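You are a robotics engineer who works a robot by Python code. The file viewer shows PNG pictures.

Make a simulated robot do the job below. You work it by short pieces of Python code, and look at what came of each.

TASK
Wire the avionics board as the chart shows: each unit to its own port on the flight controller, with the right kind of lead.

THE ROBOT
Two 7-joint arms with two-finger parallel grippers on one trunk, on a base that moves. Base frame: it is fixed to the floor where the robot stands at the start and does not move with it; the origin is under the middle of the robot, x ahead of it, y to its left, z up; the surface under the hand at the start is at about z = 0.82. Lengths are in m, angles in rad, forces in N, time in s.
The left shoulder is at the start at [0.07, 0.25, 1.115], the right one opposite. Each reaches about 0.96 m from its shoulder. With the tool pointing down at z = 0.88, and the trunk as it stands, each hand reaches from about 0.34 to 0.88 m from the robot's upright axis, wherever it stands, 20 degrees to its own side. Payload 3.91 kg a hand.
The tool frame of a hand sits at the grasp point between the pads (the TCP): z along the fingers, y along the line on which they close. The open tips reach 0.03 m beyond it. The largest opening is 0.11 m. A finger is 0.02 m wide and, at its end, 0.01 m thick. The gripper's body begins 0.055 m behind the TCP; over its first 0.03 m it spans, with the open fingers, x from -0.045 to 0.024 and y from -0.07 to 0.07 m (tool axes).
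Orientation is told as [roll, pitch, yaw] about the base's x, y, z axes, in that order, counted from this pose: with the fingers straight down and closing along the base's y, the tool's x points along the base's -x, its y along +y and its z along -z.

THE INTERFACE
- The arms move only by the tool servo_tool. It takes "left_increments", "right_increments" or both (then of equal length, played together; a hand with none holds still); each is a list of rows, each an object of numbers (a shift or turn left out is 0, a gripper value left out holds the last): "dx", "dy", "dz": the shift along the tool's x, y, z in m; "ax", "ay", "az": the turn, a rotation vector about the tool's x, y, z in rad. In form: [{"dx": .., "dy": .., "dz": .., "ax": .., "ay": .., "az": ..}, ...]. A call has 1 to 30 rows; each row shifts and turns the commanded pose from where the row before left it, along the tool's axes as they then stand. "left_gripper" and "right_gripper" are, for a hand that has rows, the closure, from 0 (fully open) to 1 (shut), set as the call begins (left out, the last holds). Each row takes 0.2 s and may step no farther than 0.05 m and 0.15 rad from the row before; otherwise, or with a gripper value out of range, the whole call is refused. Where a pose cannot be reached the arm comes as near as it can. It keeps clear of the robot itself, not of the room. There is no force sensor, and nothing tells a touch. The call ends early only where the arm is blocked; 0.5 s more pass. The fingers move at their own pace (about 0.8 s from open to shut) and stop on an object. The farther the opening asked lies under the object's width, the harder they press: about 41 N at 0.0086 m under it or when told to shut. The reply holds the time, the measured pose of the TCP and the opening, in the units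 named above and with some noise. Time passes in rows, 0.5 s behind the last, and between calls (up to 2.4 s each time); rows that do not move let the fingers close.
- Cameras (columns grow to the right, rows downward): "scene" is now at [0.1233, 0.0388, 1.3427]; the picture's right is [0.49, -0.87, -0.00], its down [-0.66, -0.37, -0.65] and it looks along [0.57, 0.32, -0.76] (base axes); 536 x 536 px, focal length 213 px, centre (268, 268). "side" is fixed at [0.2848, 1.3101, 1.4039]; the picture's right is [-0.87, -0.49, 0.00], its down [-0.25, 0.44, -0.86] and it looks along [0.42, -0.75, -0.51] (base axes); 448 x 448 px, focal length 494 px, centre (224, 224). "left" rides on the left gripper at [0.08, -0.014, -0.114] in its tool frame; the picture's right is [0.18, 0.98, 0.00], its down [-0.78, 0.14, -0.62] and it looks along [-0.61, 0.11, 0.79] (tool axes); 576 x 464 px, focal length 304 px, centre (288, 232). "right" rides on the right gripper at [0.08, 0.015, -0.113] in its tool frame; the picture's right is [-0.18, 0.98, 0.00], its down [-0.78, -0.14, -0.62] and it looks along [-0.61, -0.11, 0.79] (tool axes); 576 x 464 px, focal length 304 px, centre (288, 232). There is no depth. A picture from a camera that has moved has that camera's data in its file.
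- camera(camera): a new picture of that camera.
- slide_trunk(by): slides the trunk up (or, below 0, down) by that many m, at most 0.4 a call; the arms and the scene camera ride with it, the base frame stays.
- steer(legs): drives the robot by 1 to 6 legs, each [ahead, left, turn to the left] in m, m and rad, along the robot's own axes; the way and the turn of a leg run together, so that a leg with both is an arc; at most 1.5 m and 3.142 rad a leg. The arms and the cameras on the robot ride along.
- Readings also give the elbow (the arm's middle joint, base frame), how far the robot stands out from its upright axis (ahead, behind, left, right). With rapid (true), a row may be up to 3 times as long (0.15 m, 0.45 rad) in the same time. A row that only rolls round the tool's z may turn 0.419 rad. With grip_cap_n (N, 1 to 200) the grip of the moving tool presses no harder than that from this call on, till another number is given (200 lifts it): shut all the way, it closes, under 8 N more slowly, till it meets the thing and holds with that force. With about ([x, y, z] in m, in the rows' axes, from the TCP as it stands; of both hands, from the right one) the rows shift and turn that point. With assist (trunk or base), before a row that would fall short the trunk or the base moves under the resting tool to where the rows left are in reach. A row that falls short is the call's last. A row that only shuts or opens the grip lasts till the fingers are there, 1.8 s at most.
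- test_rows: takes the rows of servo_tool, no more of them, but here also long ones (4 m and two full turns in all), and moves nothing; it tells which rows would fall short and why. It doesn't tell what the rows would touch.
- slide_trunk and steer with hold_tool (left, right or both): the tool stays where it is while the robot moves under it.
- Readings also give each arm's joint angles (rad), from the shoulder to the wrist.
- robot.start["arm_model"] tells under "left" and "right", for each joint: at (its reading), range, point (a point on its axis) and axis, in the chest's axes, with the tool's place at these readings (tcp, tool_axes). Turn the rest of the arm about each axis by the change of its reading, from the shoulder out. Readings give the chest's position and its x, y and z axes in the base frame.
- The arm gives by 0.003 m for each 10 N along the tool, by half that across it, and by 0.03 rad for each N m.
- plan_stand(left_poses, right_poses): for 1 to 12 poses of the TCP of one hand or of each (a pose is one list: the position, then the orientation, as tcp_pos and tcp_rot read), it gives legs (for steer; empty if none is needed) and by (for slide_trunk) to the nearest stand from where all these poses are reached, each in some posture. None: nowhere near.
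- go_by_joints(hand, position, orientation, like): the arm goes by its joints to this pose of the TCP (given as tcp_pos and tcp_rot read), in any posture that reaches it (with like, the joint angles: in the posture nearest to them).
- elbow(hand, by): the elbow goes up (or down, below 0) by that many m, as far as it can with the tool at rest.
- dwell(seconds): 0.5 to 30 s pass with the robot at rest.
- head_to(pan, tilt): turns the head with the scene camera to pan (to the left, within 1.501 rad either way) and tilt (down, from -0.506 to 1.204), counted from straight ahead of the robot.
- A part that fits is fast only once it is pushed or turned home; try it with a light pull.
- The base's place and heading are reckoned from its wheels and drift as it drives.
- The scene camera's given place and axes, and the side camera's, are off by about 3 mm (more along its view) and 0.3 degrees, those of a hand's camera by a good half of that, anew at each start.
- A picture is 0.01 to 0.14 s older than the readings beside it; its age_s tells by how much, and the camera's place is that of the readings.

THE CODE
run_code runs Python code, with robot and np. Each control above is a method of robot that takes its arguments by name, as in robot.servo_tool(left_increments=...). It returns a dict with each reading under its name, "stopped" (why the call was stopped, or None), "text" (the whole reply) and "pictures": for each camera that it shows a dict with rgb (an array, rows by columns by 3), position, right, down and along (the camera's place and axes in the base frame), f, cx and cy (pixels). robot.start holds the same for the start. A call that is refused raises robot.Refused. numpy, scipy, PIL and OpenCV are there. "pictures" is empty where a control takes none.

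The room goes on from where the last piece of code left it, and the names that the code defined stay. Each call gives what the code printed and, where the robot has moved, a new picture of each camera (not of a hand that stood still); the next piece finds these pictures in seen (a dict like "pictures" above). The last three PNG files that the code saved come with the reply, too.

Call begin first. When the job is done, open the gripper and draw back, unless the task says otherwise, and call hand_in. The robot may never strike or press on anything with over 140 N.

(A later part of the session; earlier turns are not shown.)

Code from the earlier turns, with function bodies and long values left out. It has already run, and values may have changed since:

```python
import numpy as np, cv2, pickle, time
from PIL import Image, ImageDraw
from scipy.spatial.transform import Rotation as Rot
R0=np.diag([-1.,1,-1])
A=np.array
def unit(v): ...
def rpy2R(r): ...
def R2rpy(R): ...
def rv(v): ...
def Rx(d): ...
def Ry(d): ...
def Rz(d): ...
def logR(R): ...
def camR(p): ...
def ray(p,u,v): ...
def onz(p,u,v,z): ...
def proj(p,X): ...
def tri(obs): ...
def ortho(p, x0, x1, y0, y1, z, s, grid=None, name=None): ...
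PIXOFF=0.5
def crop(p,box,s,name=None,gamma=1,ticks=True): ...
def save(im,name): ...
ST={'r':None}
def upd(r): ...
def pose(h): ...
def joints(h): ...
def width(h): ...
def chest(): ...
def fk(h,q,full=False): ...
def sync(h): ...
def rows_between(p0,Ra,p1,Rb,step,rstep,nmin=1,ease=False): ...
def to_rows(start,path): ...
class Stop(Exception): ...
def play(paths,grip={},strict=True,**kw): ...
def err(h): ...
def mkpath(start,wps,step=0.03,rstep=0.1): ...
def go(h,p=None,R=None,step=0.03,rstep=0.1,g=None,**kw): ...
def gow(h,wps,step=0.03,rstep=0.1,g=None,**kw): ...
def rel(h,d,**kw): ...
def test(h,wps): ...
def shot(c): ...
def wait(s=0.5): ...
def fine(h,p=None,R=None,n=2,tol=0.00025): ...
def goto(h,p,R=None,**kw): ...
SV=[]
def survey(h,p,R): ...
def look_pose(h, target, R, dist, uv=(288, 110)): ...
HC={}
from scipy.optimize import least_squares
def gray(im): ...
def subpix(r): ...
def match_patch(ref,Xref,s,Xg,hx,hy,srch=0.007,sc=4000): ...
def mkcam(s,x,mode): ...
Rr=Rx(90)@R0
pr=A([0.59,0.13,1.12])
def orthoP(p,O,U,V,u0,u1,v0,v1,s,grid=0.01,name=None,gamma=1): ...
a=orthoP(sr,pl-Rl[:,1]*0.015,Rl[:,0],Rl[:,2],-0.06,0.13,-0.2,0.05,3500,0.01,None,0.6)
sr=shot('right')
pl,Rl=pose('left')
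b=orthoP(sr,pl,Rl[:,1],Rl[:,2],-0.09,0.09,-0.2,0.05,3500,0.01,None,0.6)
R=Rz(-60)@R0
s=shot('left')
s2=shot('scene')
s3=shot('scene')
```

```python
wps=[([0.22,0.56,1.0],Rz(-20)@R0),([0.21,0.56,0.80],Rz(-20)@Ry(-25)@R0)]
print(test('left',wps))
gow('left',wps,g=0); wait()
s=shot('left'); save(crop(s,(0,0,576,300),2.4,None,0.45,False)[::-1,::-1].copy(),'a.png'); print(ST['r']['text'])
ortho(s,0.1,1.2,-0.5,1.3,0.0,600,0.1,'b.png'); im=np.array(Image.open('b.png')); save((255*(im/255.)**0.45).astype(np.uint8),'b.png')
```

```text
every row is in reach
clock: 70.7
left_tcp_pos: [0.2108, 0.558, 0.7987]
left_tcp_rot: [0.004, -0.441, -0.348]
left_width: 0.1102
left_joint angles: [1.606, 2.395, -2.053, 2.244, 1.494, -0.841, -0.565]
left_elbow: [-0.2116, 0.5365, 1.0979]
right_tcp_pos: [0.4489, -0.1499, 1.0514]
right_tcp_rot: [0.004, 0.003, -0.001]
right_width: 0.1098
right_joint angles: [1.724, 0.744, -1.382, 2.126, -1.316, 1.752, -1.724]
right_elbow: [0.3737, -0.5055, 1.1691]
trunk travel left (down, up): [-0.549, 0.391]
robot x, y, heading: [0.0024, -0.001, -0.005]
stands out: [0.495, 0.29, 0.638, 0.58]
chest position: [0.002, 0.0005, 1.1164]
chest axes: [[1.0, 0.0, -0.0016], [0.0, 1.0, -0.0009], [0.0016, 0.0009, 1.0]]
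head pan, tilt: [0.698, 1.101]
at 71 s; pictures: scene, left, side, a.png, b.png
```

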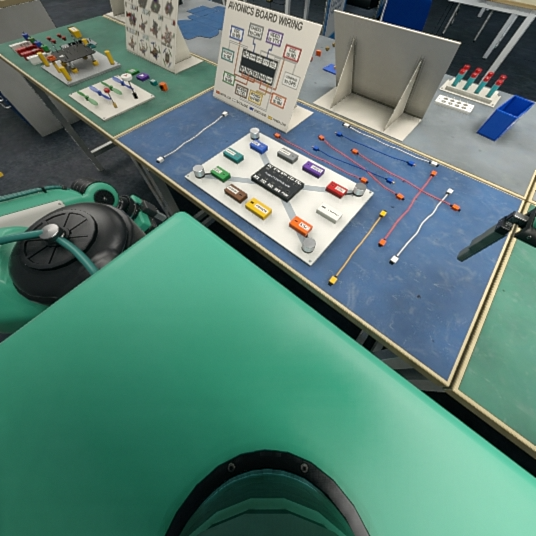

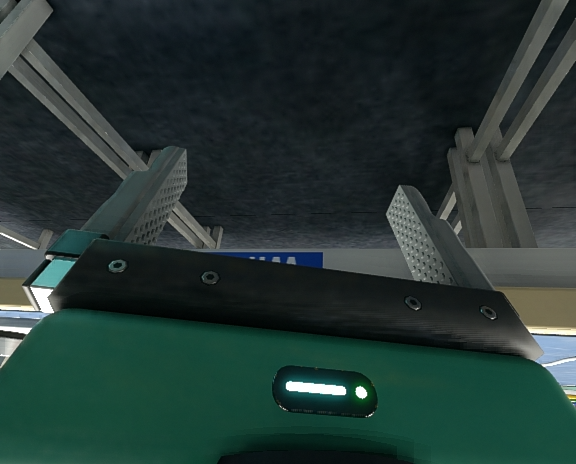

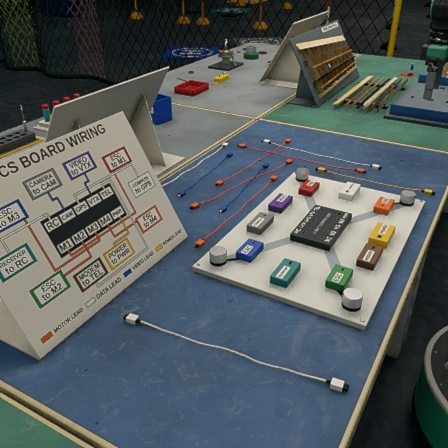

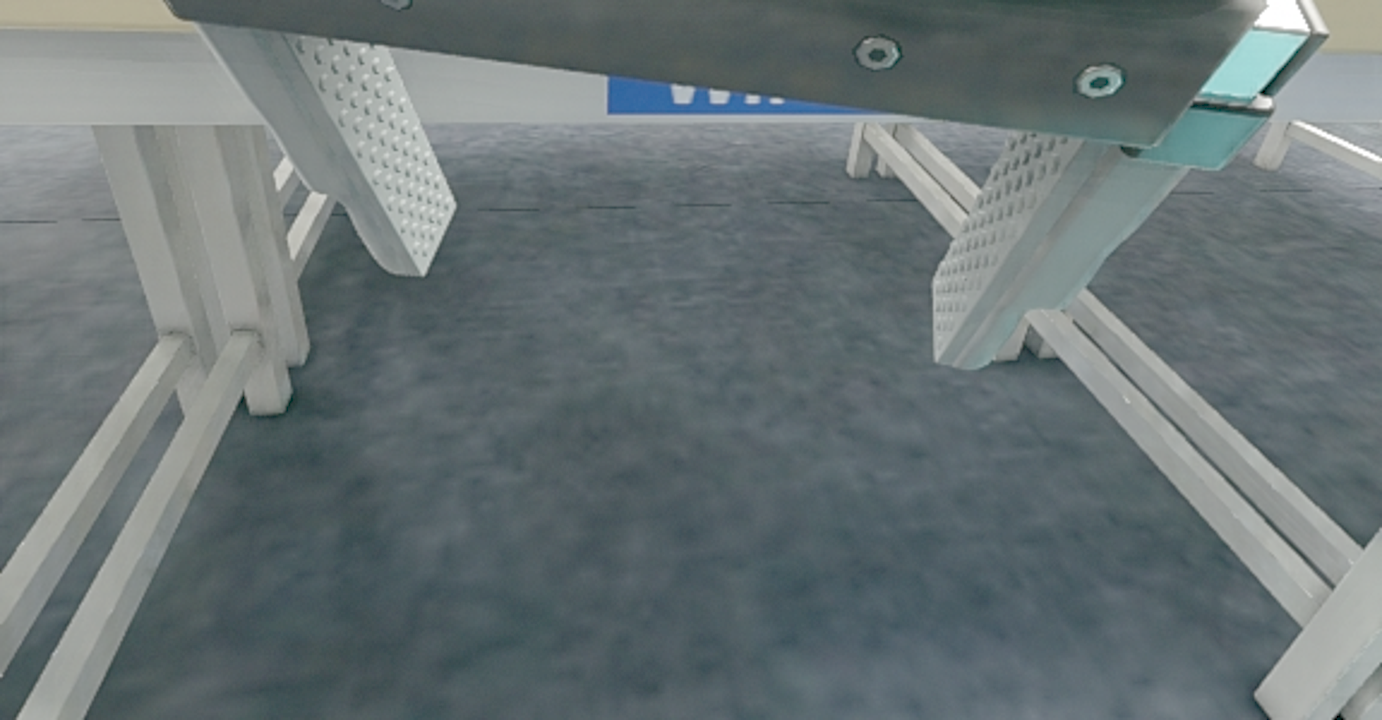

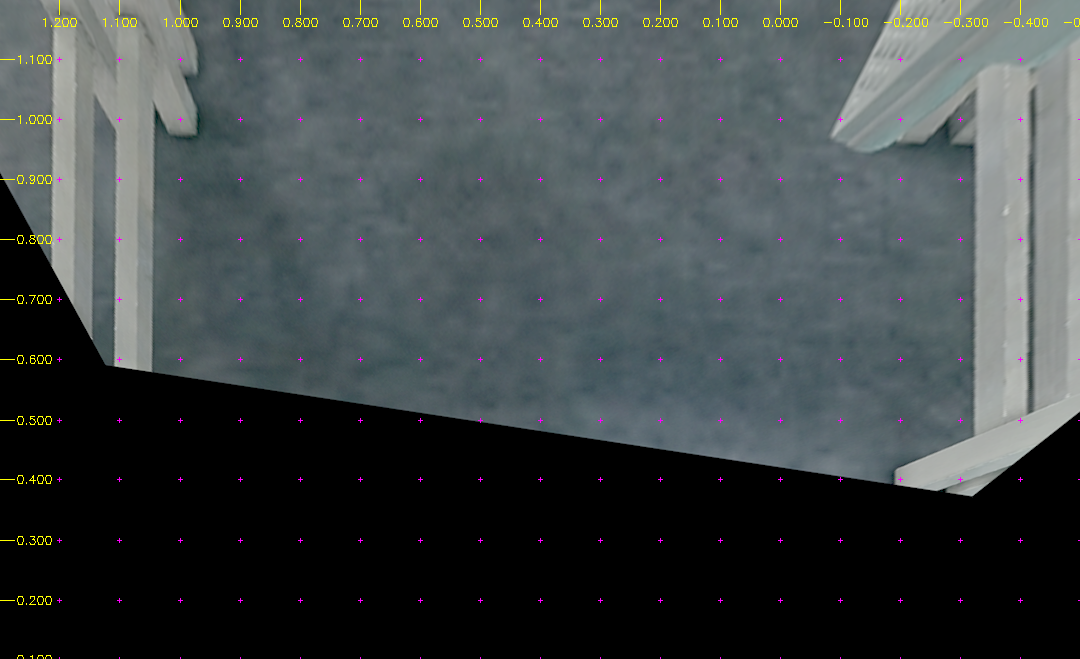

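```python
gow('left',[([0.21,0.56,1.05],Rz(-20)@R0),([0.45,0.25,1.10],R0)])
go('right',[0.45,-0.2,1.10],R0)
r=upd(robot.steer(legs=[[0.03,0.33,0.005]])); print(r['text']); sync('left'); sync('right')
upd(robot.head_to(pan=0.0,tilt=0.95))
```

```text
clock: 79.0
left_tcp_pos: [0.4774, 0.5829, 1.0974]
left_tcp_rot: [-0.003, -0.007, 0.005]
left_width: 0.1102
left_joint angles: [1.84, 0.974, -1.356, 2.114, 1.927, -1.854, 1.206]
left_elbow: [0.3283, 0.9008, 1.1785]
right_tcp_pos: [0.4826, 0.1343, 1.1007]
right_tcp_rot: [-0.001, 0.001, 0.005]
right_width: 0.1098
right_joint angles: [1.855, 0.864, -1.377, 2.098, -1.196, 1.817, -1.84]
right_elbow: [0.3629, -0.2117, 1.1938]
trunk travel left (down, up): [-0.547, 0.393]
robot x, y, heading: [0.0298, 0.3305, 0.008]
stands out: [0.499, 0.29, 0.649, 0.611]
chest position: [0.0346, 0.3337, 1.1116]
chest axes: [[1.0, 0.0071, -0.0037], [-0.0071, 1.0, -0.0037], [0.0037, 0.0038, 1.0]]
head pan, tilt: [0.698, 1.101]
at 81 s; pictures: scene, right, left, side
```

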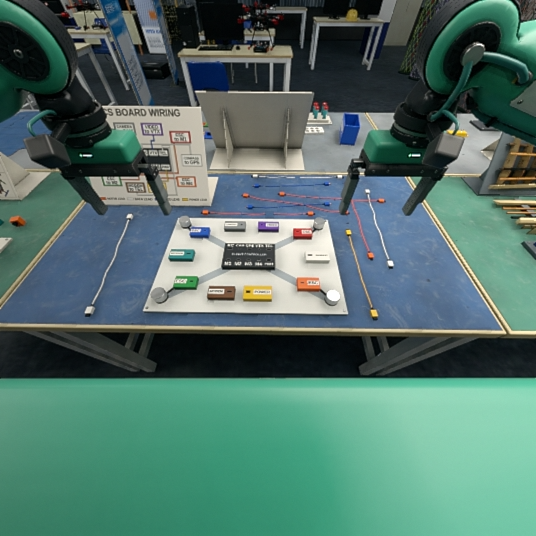

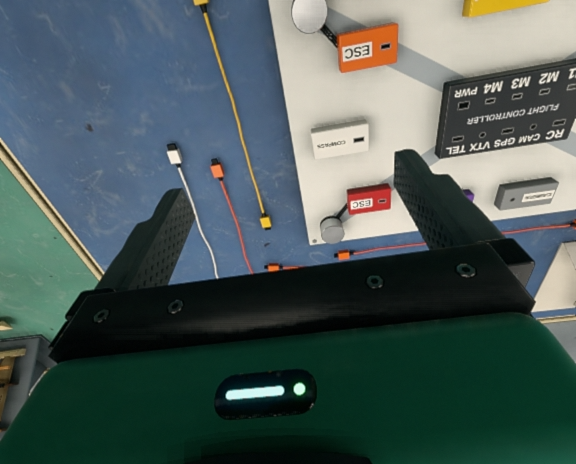

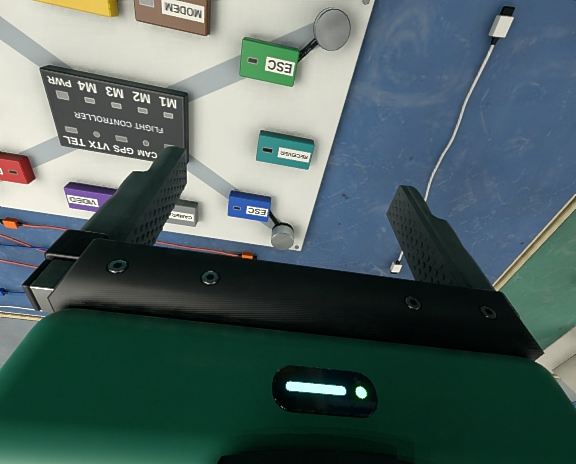

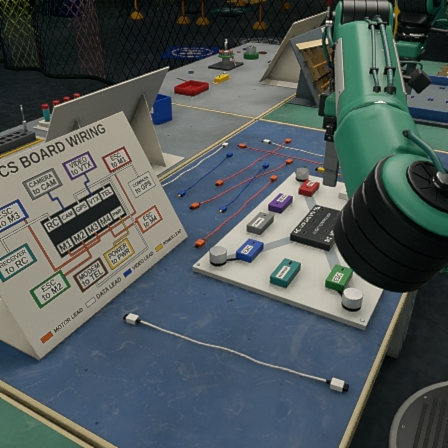

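```python
HC={'left':(A([0.0796,-0.0143,-0.1142]),HC['left'][1]@rv([-0.0005,0.0006,-0.002])),'right':(A([0.0798,0.015,-0.113]),HC['right'][1])}
SV0=SV; SV=[]
def sv(h,tgt,R,d,uv=(288,110),zmin=0.93):
    p=look_pose(h,tgt,R,d,uv)
    while p[2]<zmin: d+=0.005; p=look_pose(h,tgt,R,d,uv)
    t=test(h,[(p,R)])
    if 'every row' not in t: print(t); return
    sync(h); go(h,p,R,step=0.04); wait(0.5); s=shot(h); SV.append(s); return s
go('right',[0.45,0.02,1.10],R0)
for (x,y,R) in [(0.45,0.52,Ry(10)),(0.55,0.52,Ry(15)),(0.66,0.50,Ry(5)),(0.67,0.38,Ry(10)),(0.60,0.38,Ry(-15)),(0.555,0.385,Ry(15)),(0.49,0.40,Ry(-10)),(0.44,0.41,Ry(15)),(0.5,0.48,Rz(-45)),(0.61,0.47,Rz(30))]:
    sv('left',[x,y,0.85],R@R0,0.21)
sv('left',[0.52,0.40,0.85],Ry(15)@R0,0.34)
go('left',[0.45,0.68,1.10],R0)
for (x,y,R) in [(0.46,0.26,Ry(10)),(0.55,0.24,Ry(15)),(0.65,0.26,Ry(5)),(0.67,0.36,Ry(10)),(0.60,0.36,Ry(-15)),(0.555,0.38,Ry(15)),(0.555,0.38,Rz(-40)),(0.555,0.38,Rz(35)),(0.555,0.38,Rx(20)),(0.49,0.34,Ry(-10)),(0.44,0.37,Ry(15)),(0.5,0.28,Rz(35)),(0.61,0.28,Rz(-30))]:
    sv('right',[x,y,0.85],R@R0,0.21)
sv('right',[0.52,0.36,0.85],Ry(15)@R0,0.34)
print(len(SV))
ortho(SV[10],0.36,0.75,0.10,0.66,0.847,2400,0.02,'a.png'); ortho(SV[-1],0.36,0.75,0.10,0.66,0.847,2400,0.02,'b.png')
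```

```text
25
at 144 s; pictures: scene, right, left, side, a.png, b.png
```

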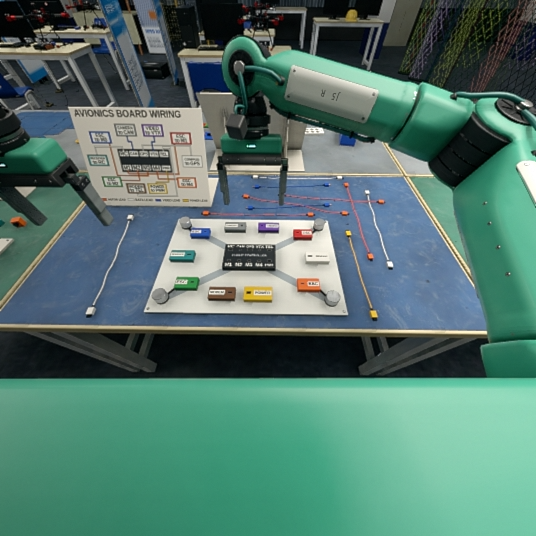

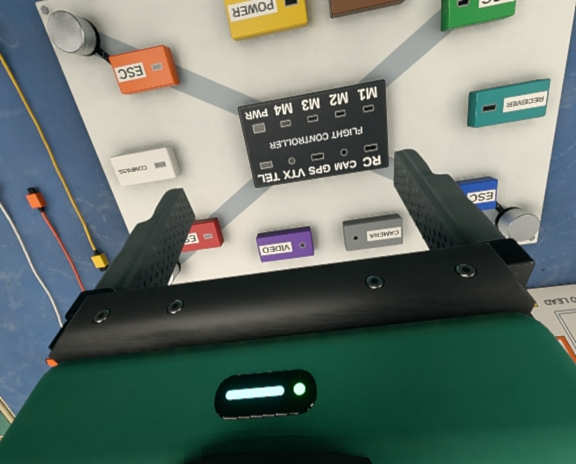

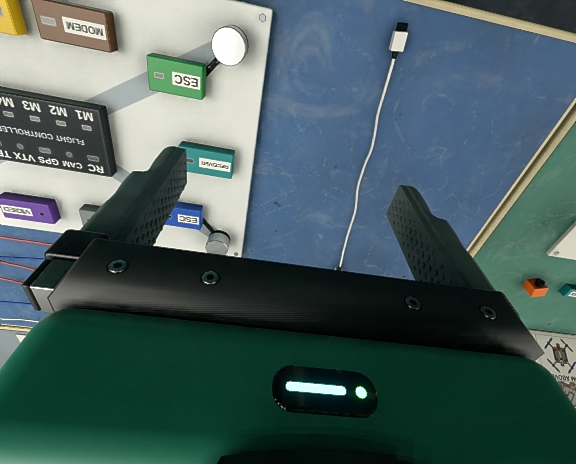

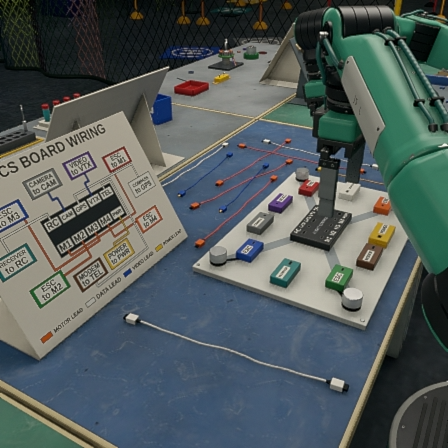

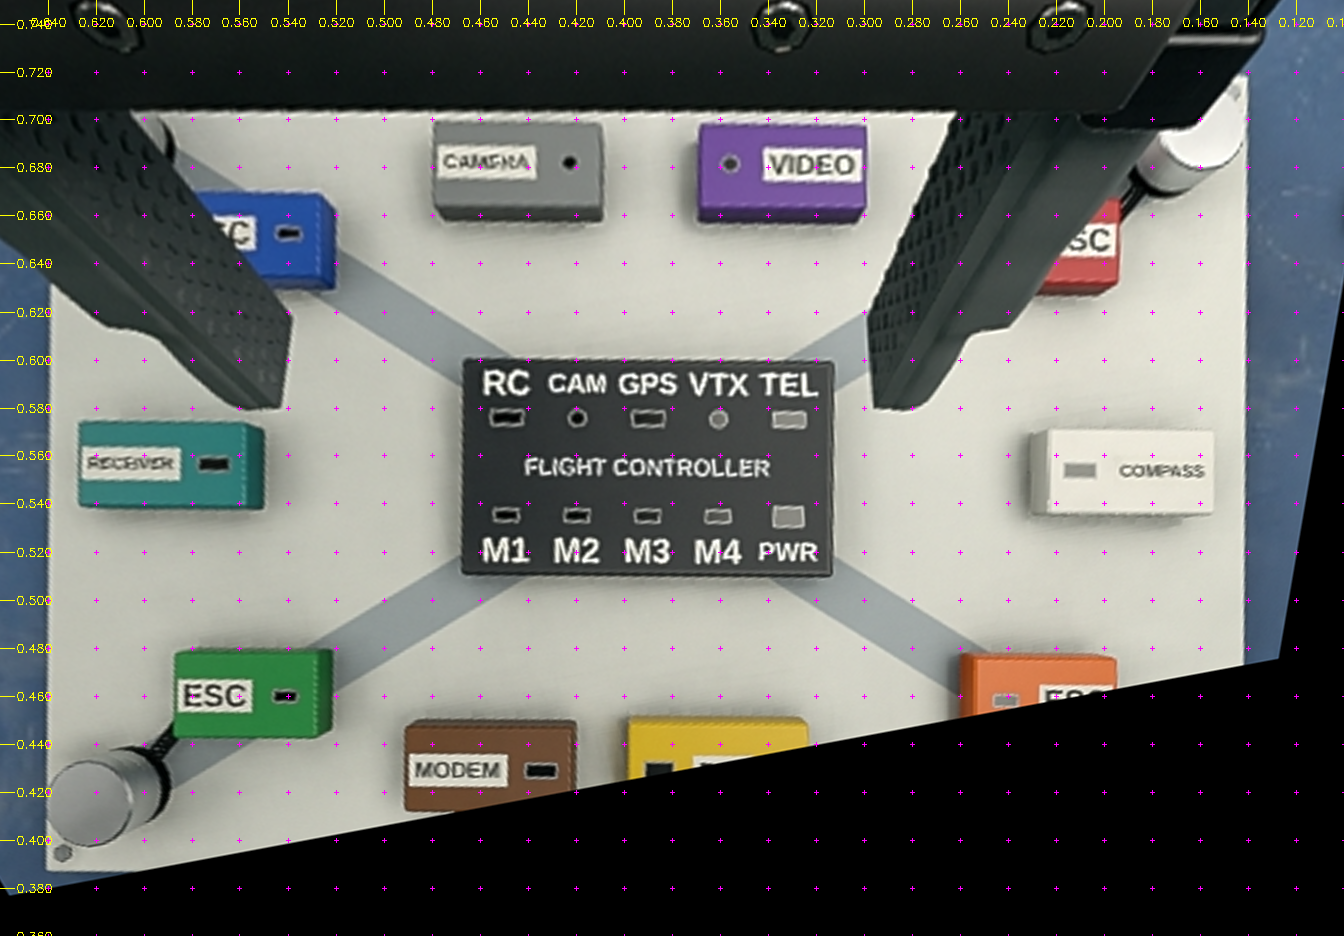

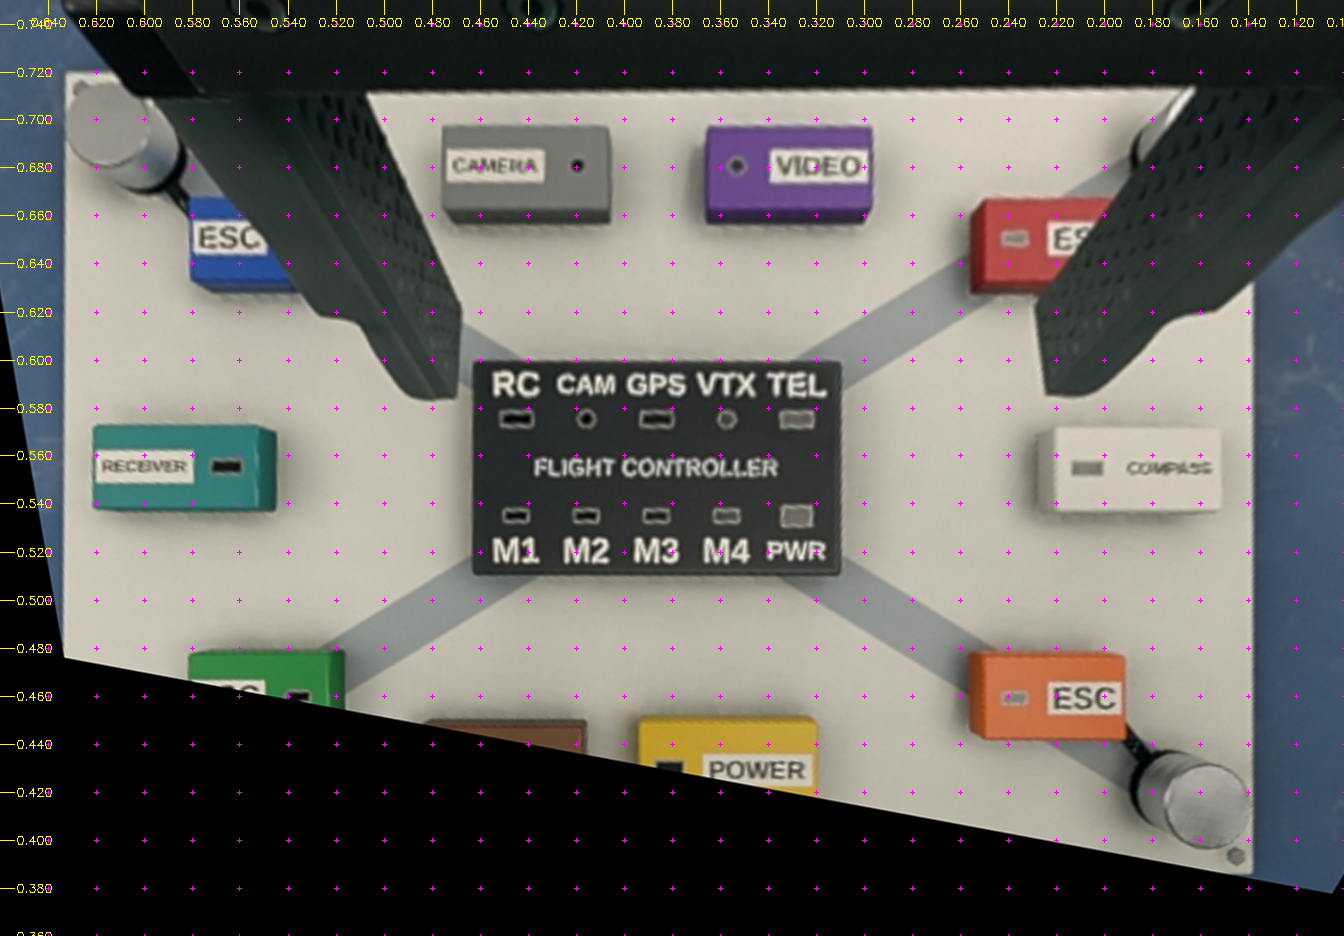

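```python
UN={'CAMERA':((0.681,0.421),(0.681,0.456)),'VIDEO':((0.681,0.354),(0.681,0.320)),'blue':((0.652,0.538),(0.652,0.566)),'red':((0.651,0.238),(0.651,0.210)),
'RECEIVER':((0.556,0.568),(0.556,0.602)),'COMPASS':((0.555,0.208),(0.555,0.175)),'green':((0.460,0.538),(0.460,0.567)),'orange':((0.459,0.239),(0.459,0.210)),
'MODEM':((0.429,0.433),(0.429,0.467)),'POWER':((0.429,0.383),(0.429,0.347))}
FE=[] # name, X, hx, hy
for n,(pt,lb) in UN.items():
    hw=0.008 if n in('blue','red','green','orange') else 0.011
    for k in(-1,1): FE.append([n,A([lb[0],lb[1]+k*hw*0.85,0.849]),0.009,hw])
for x in (0.5895,0.520):
    for y in (0.446,0.417,0.388,0.359,0.330): FE.append(['FC',A([x,y,0.850]),0.007,0.012])
for y in(0.428,0.401,0.374,0.348): FE.append(['FC',A([0.555,y,0.850]),0.007,0.012])
GM={}
m=np.ones((464,576),np.uint8); cv2.fillPoly(m,[np.int32([[0,250],[68,226],[128,168],[165,142],[192,145],[192,190],[165,242],[408,268],[382,215],[398,180],[420,182],[455,220],[505,286],[576,290],[576,464],[0,464]])],0); GM['left']=m
m=np.ones((464,576),np.uint8); cv2.fillPoly(m,[np.int32([[0,300],[88,285],[132,224],[162,184],[186,184],[200,215],[174,272],[424,244],[388,190],[390,145],[418,145],[455,175],[505,232],[576,236],[576,464],[0,464]])],0); GM['right']=m
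def visible(s,X,hx,hy,mask=None):
    uv=proj(s,[X+[a*hx,b*hy,0] for a in(-1,0,1) for b in(-1,0,1)])
    if (uv[:,0]<2).any() or (uv[:,0]>573).any() or (uv[:,1]<2).any() or (uv[:,1]>461).any(): return False
    mk=GM[s['hand']] if mask is None else mask
    return mk[uv[:,1].astype(int),uv[:,0].astype(int)].all()
def withpose(s,p,R):
    d=dict(s); d.update(position=p,right=R[:,0],down=R[:,1],along=R[:,2]); return d
def avgcam(s):
    pt,Rt=s['tcp']; h=s['hand']; p2=pt+Rt@HC[h][0]; R2=Rt@HC[h][1]; R1=Rot.from_matrix(camR(s)).as_matrix()
    return (s['position']+p2)/2, R1@rv(logR(R1.T@R2)/2)
def area(s,X): 
    uv=proj(s,[X,X+[0.001,0,0],X+[0,0.001,0]]); a,b=uv[1]-uv[0],uv[2]-uv[0]; return abs(a[0]*b[1]-a[1]*b[0])
from scipy.sparse import lil_matrix
cams=[withpose(s,*avgcam(s)) for s in SV]
base=[avgcam(s) for s in SV]
nv=len(SV); xx=np.r_[np.zeros(12+6*nv),np.ravel([f[1] for f in FE])]
def mk(x):
    out=[]
    for i,s in enumerate(SV):
        he=x[:6] if s['hand']=='left' else x[6:12]; d=x[12+6*i:18+6*i]; p,R=base[i]
        out.append(withpose(s,p+R@he[:3]+d[:3],rv(d[3:])@R@rv(he[3:])))
    return out
for it in range(3):
    OBS=[]; REF=[]
    for j,(n,X,hx,hy) in enumerate(FE):
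        vis=[i for i,c in enumerate(cams) if visible(c,X,hx+0.001,hy+0.001)]
        ir=max(vis,key=lambda i:area(cams[i],X)*(1.3 if cams[i]['hand']=='left' else 1)); REF.append(ir)
        for i in vis:
            uv,m=match_patch(cams[ir],X,cams[i],X,hx,hy,srch=0.008 if it==0 else 0.002)
            if m>0.85: OBS.append((i,j,uv))
    I=A([o[0] for o in OBS]); J=A([o[1] for o in OBS]); UV=A([o[2] for o in OBS])
    def res(x):
        cs=mk(x); Xs=x[12+6*nv:].reshape(-1,3); r_=np.zeros_like(UV)
        for i in range(nv): r_[I==i]=proj(cs[i],Xs[J[I==i]])-UV[I==i]
        d=x[12:12+6*nv].reshape(-1,6)
        return np.r_[r_.ravel()/0.15,(d/A([.0005]*3+[.0012]*3)).ravel(),x[:12]/A(([.002]*3+[.004]*3)*2)]
    o=least_squares(res,xx,x_scale=1e-3,loss='soft_l1',max_nfev=15); xx=o.x; cams=mk(xx)
    for j,X in enumerate(xx[12+6*nv:].reshape(-1,3)): FE[j][1]=X.copy()
    print(len(OBS),'rms px',np.sqrt(np.mean(o.fun[:2*len(OBS)]**2))*0.15,'HE',np.round(xx[:12]*1000,2),'view sd',np.round(xx[12:12+6*nv].reshape(-1,6).std(0)*1000,2))
for j,f in enumerate(FE): print(f[0],f[1],(J==j).sum())
```

```text
265 rms px 0.5479241315448407 HE [-0.54 -0.08  0.24  0.09 -0.43  0.36  1.29  0.11 -1.22 -0.04  0.26  0.61] view sd [0.54 0.47 0.3  0.12 0.14 0.1 ]
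265 rms px 0.03789127194637483 HE [-0.22  0.04  0.56  0.56 -1.76 -1.9   0.93 -0.17 -1.22 -1.39  1.29  2.9 ] view sd [0.68 0.48 0.47 0.37 0.24 0.52]
268 rms px 0.017396010625720305 HE [-1.89  0.48  0.8  -0.32 -3.65 -0.94 -0.34  0.27 -0.91 -3.91  0.82  5.24] view sd [0.2  0.35 0.4  0.41 0.31 0.5 ]
CAMERA [0.6815 0.4434 0.8506] 6
CAMERA [0.6815 0.462  0.8507] 6
VIDEO [0.6819 0.3094 0.8506] 5
VIDEO [0.682  0.328  0.8506] 5
blue [0.6529 0.5547 0.8509] 6
blue [0.6529 0.5682 0.8509] 5
red [0.6519 0.2036 0.8505] 5
red [0.6528 0.2152 0.8505] 6
RECEIVER [0.5539 0.5885 0.851 ] 8
RECEIVER [0.554  0.6067 0.851 ] 6
COMPASS [0.5534 0.1659 0.8509] 4
COMPASS [0.5535 0.1845 0.8508] 6
green [0.4603 0.5546 0.851 ] 4
green [0.4607 0.5706 0.8509] 3
orange [0.4587 0.2049 0.8508] 5
orange [0.4587 0.2183 0.8508] 5
MODEM [0.4302 0.4562 0.851 ] 3
MODEM [0.4302 0.4747 0.851 ] 4
POWER [0.4302 0.3357 0.8509] 4
POWER [0.4301 0.3542 0.8509] 4
FC [0.592  0.444  0.8506] 11
FC [0.5913 0.4147 0.8505] 10
FC [0.5913 0.3858 0.8505] 13
FC [0.5913 0.3568 0.8505] 14
FC [0.5913 0.3277 0.8505] 10
FC [0.5213 0.4445 0.8506] 11
FC [0.5213 0.4156 0.8506] 13
FC [0.5217 0.3857 0.8506] 13
FC [0.5217 0.3567 0.8505] 12
FC [0.5218 0.3276 0.8505] 11
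FC [0.5568 0.4257 0.8506] 12
FC [0.5568 0.3988 0.8505] 12
FC [0.5568 0.3719 0.8505] 14
FC [0.5555 0.3481 0.8505] 12
at 144 s; pictures: none, as the robot has not moved
```

```python
HE={'left':xx[:6].copy(),'right':xx[6:12].copy()}
Xs=A([f[1] for f in FE]); cz=np.linalg.lstsq(np.c_[Xs[:,:2],np.ones(len(Xs))],Xs[:,2],rcond=None)[0]; print(cz)
def ztop(x,y): return cz[0]*x+cz[1]*y+cz[2]
MAPCAMS=cams
def texpatch(X,hx,hy,sc=4000,k=4):
    vis=[c for c in MAPCAMS if visible(c,X,hx,hy)]
    vis=sorted(vis,key=lambda c:-area(c,X)*(1.3 if c['hand']=='left' else 1))[:k]
    return np.mean([ortho(c,X[0]-hx,X[0]+hx+1e-7,X[1]-hy,X[1]+hy+1e-7,X[2],sc).astype(np.float32) for c in vis],0)
PORT={n:A([p[0],p[1],0]) for n,(p,l) in UN.items()}
for k,n in enumerate(['RC','CAM','GPS','VTX','TEL']): PORT[n]=A([0.577,0.4445-0.029*k,0])
for k,n in enumerate(['M1','M2','M3','M4','PWR']): PORT[n]=A([0.537,0.4445-0.029*k,0])
tiles=[]
for n,X in PORT.items():
    X[2]=ztop(*X[:2])
    for it in range(3):
        hx,hy=(0.0075,0.0095)
        T=texpatch(X,hx,hy,10000); g=gray(T.astype(np.uint8))
        # centre by point symmetry
        pad=30 if it==0 else 8
        G=gray(texpatch(X,hx+pad*1e-4,hy+pad*1e-4,10000).astype(np.uint8))
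        t=g[20:-20,15:-15] if it else g[20:-20,15:-15]
        rr=cv2.matchTemplate(G,t[::-1,::-1].copy(),cv2.TM_CCOEFF_NORMED); c,r_,m=subpix(rr)
        X[0]-=(r_-(pad+20))/2*1e-4; X[1]-=(c-(pad+15))/2*1e-4
    T=texpatch(X,0.009,0.012,11000).astype(np.uint8).copy()
    cv2.drawMarker(T,(T.shape[1]//2,T.shape[0]//2),(255,0,255),cv2.MARKER_CROSS,12,1); cv2.putText(T,n,(3,14),0,0.5,(255,255,0),1); tiles.append(T)
    print(n,X,round(m,3))
save(np.vstack([np.hstack(tiles[i:i+5]) for i in range(0,20,5)]),'a.png')
```

```text
[-0.0011  0.0006  0.8511]
CAMERA [0.6814 0.4184 0.8506] 0.992
VIDEO [0.681  0.3523 0.8505] 0.979
blue [0.6524 0.5336 0.8507] 0.993
red [0.6502 0.2376 0.8505] 0.986
RECEIVER [0.5576 0.5641 0.8508] 0.982
COMPASS [0.555  0.2085 0.8506] 0.996
green [0.4625 0.5349 0.8509] 0.987
orange [0.4603 0.2391 0.8507] 0.987
MODEM [0.4288 0.4308 0.8509] 0.501
POWER [0.4313 0.3818 0.8508] 0.993
RC [0.5767 0.4442 0.8507] 0.987
CAM [0.5765 0.4151 0.8507] 0.993
GPS [0.5763 0.3861 0.8507] 0.99
VTX [0.5761 0.3571 0.8507] 0.99
TEL [0.5758 0.3282 0.8506] 0.993
M1 [0.5367 0.4444 0.8507] 0.996
M2 [0.5365 0.4154 0.8507] 0.995
M3 [0.5363 0.3864 0.8507] 0.994
M4 [0.5361 0.3576 0.8507] 0.993
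PWR [0.5358 0.3286 0.8507] 0.979
at 144 s; pictures: a.png
```

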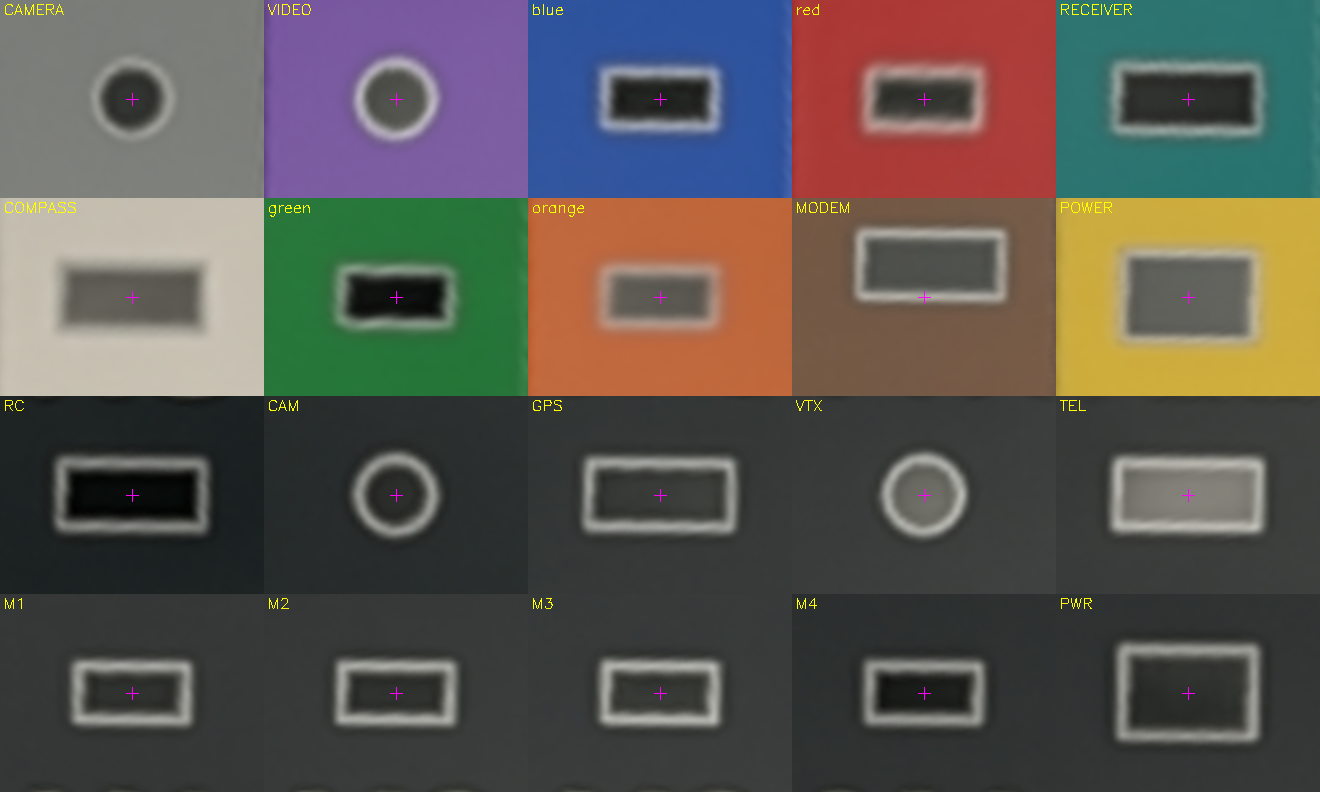

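```python
X=PORT['MODEM']; X[:2]=[0.4317,0.4301]
for it in range(2):
    g=gray(texpatch(X,0.0075,0.0095,10000).astype(np.uint8)); G=gray(texpatch(X,0.0083,0.0103,10000).astype(np.uint8))
    c,r_,m=subpix(cv2.matchTemplate(G,g[20:-20,15:-15][::-1,::-1].copy(),cv2.TM_CCOEFF_NORMED)); X[0]-=(r_-28)/2e4; X[1]-=(c-23)/2e4
print(X,m)
BYAW=-0.44
lib=r'''
def camcal(s):
    p,R=avgcam(s); he=HE[s['hand']]
    return withpose(s,p+R@he[:3],R@rv(he[3:]))
'''
exec(lib)
LV=[]
for tgt,R,d in [([0.80,0.38,0.825],Ry(-15),0.22),([0.81,0.14,0.825],Ry(-20),0.22),([0.86,0.0,0.825],Ry(-30),0.28),([0.92,0.25,0.825],Ry(-30),0.30)]:
    s=sv('right',tgt,R@R0,d); 
    if s is not None: LV.append(camcal(s))
print(len(LV))
ortho(LV[0],0.73,0.98,0.25,0.58,0.826,4000,0.02,'a.png')
ortho(LV[1],0.73,0.98,-0.02,0.31,0.826,4000,0.02,'b.png')
ortho(LV[2],0.75,1.03,-0.17,0.16,0.826,4000,0.02,'c.png')
```

```text
[0.4317 0.4301 0.8509] 0.9918726086616516
4
at 153 s; pictures: scene, right, side, a.png, b.png, c.png
```

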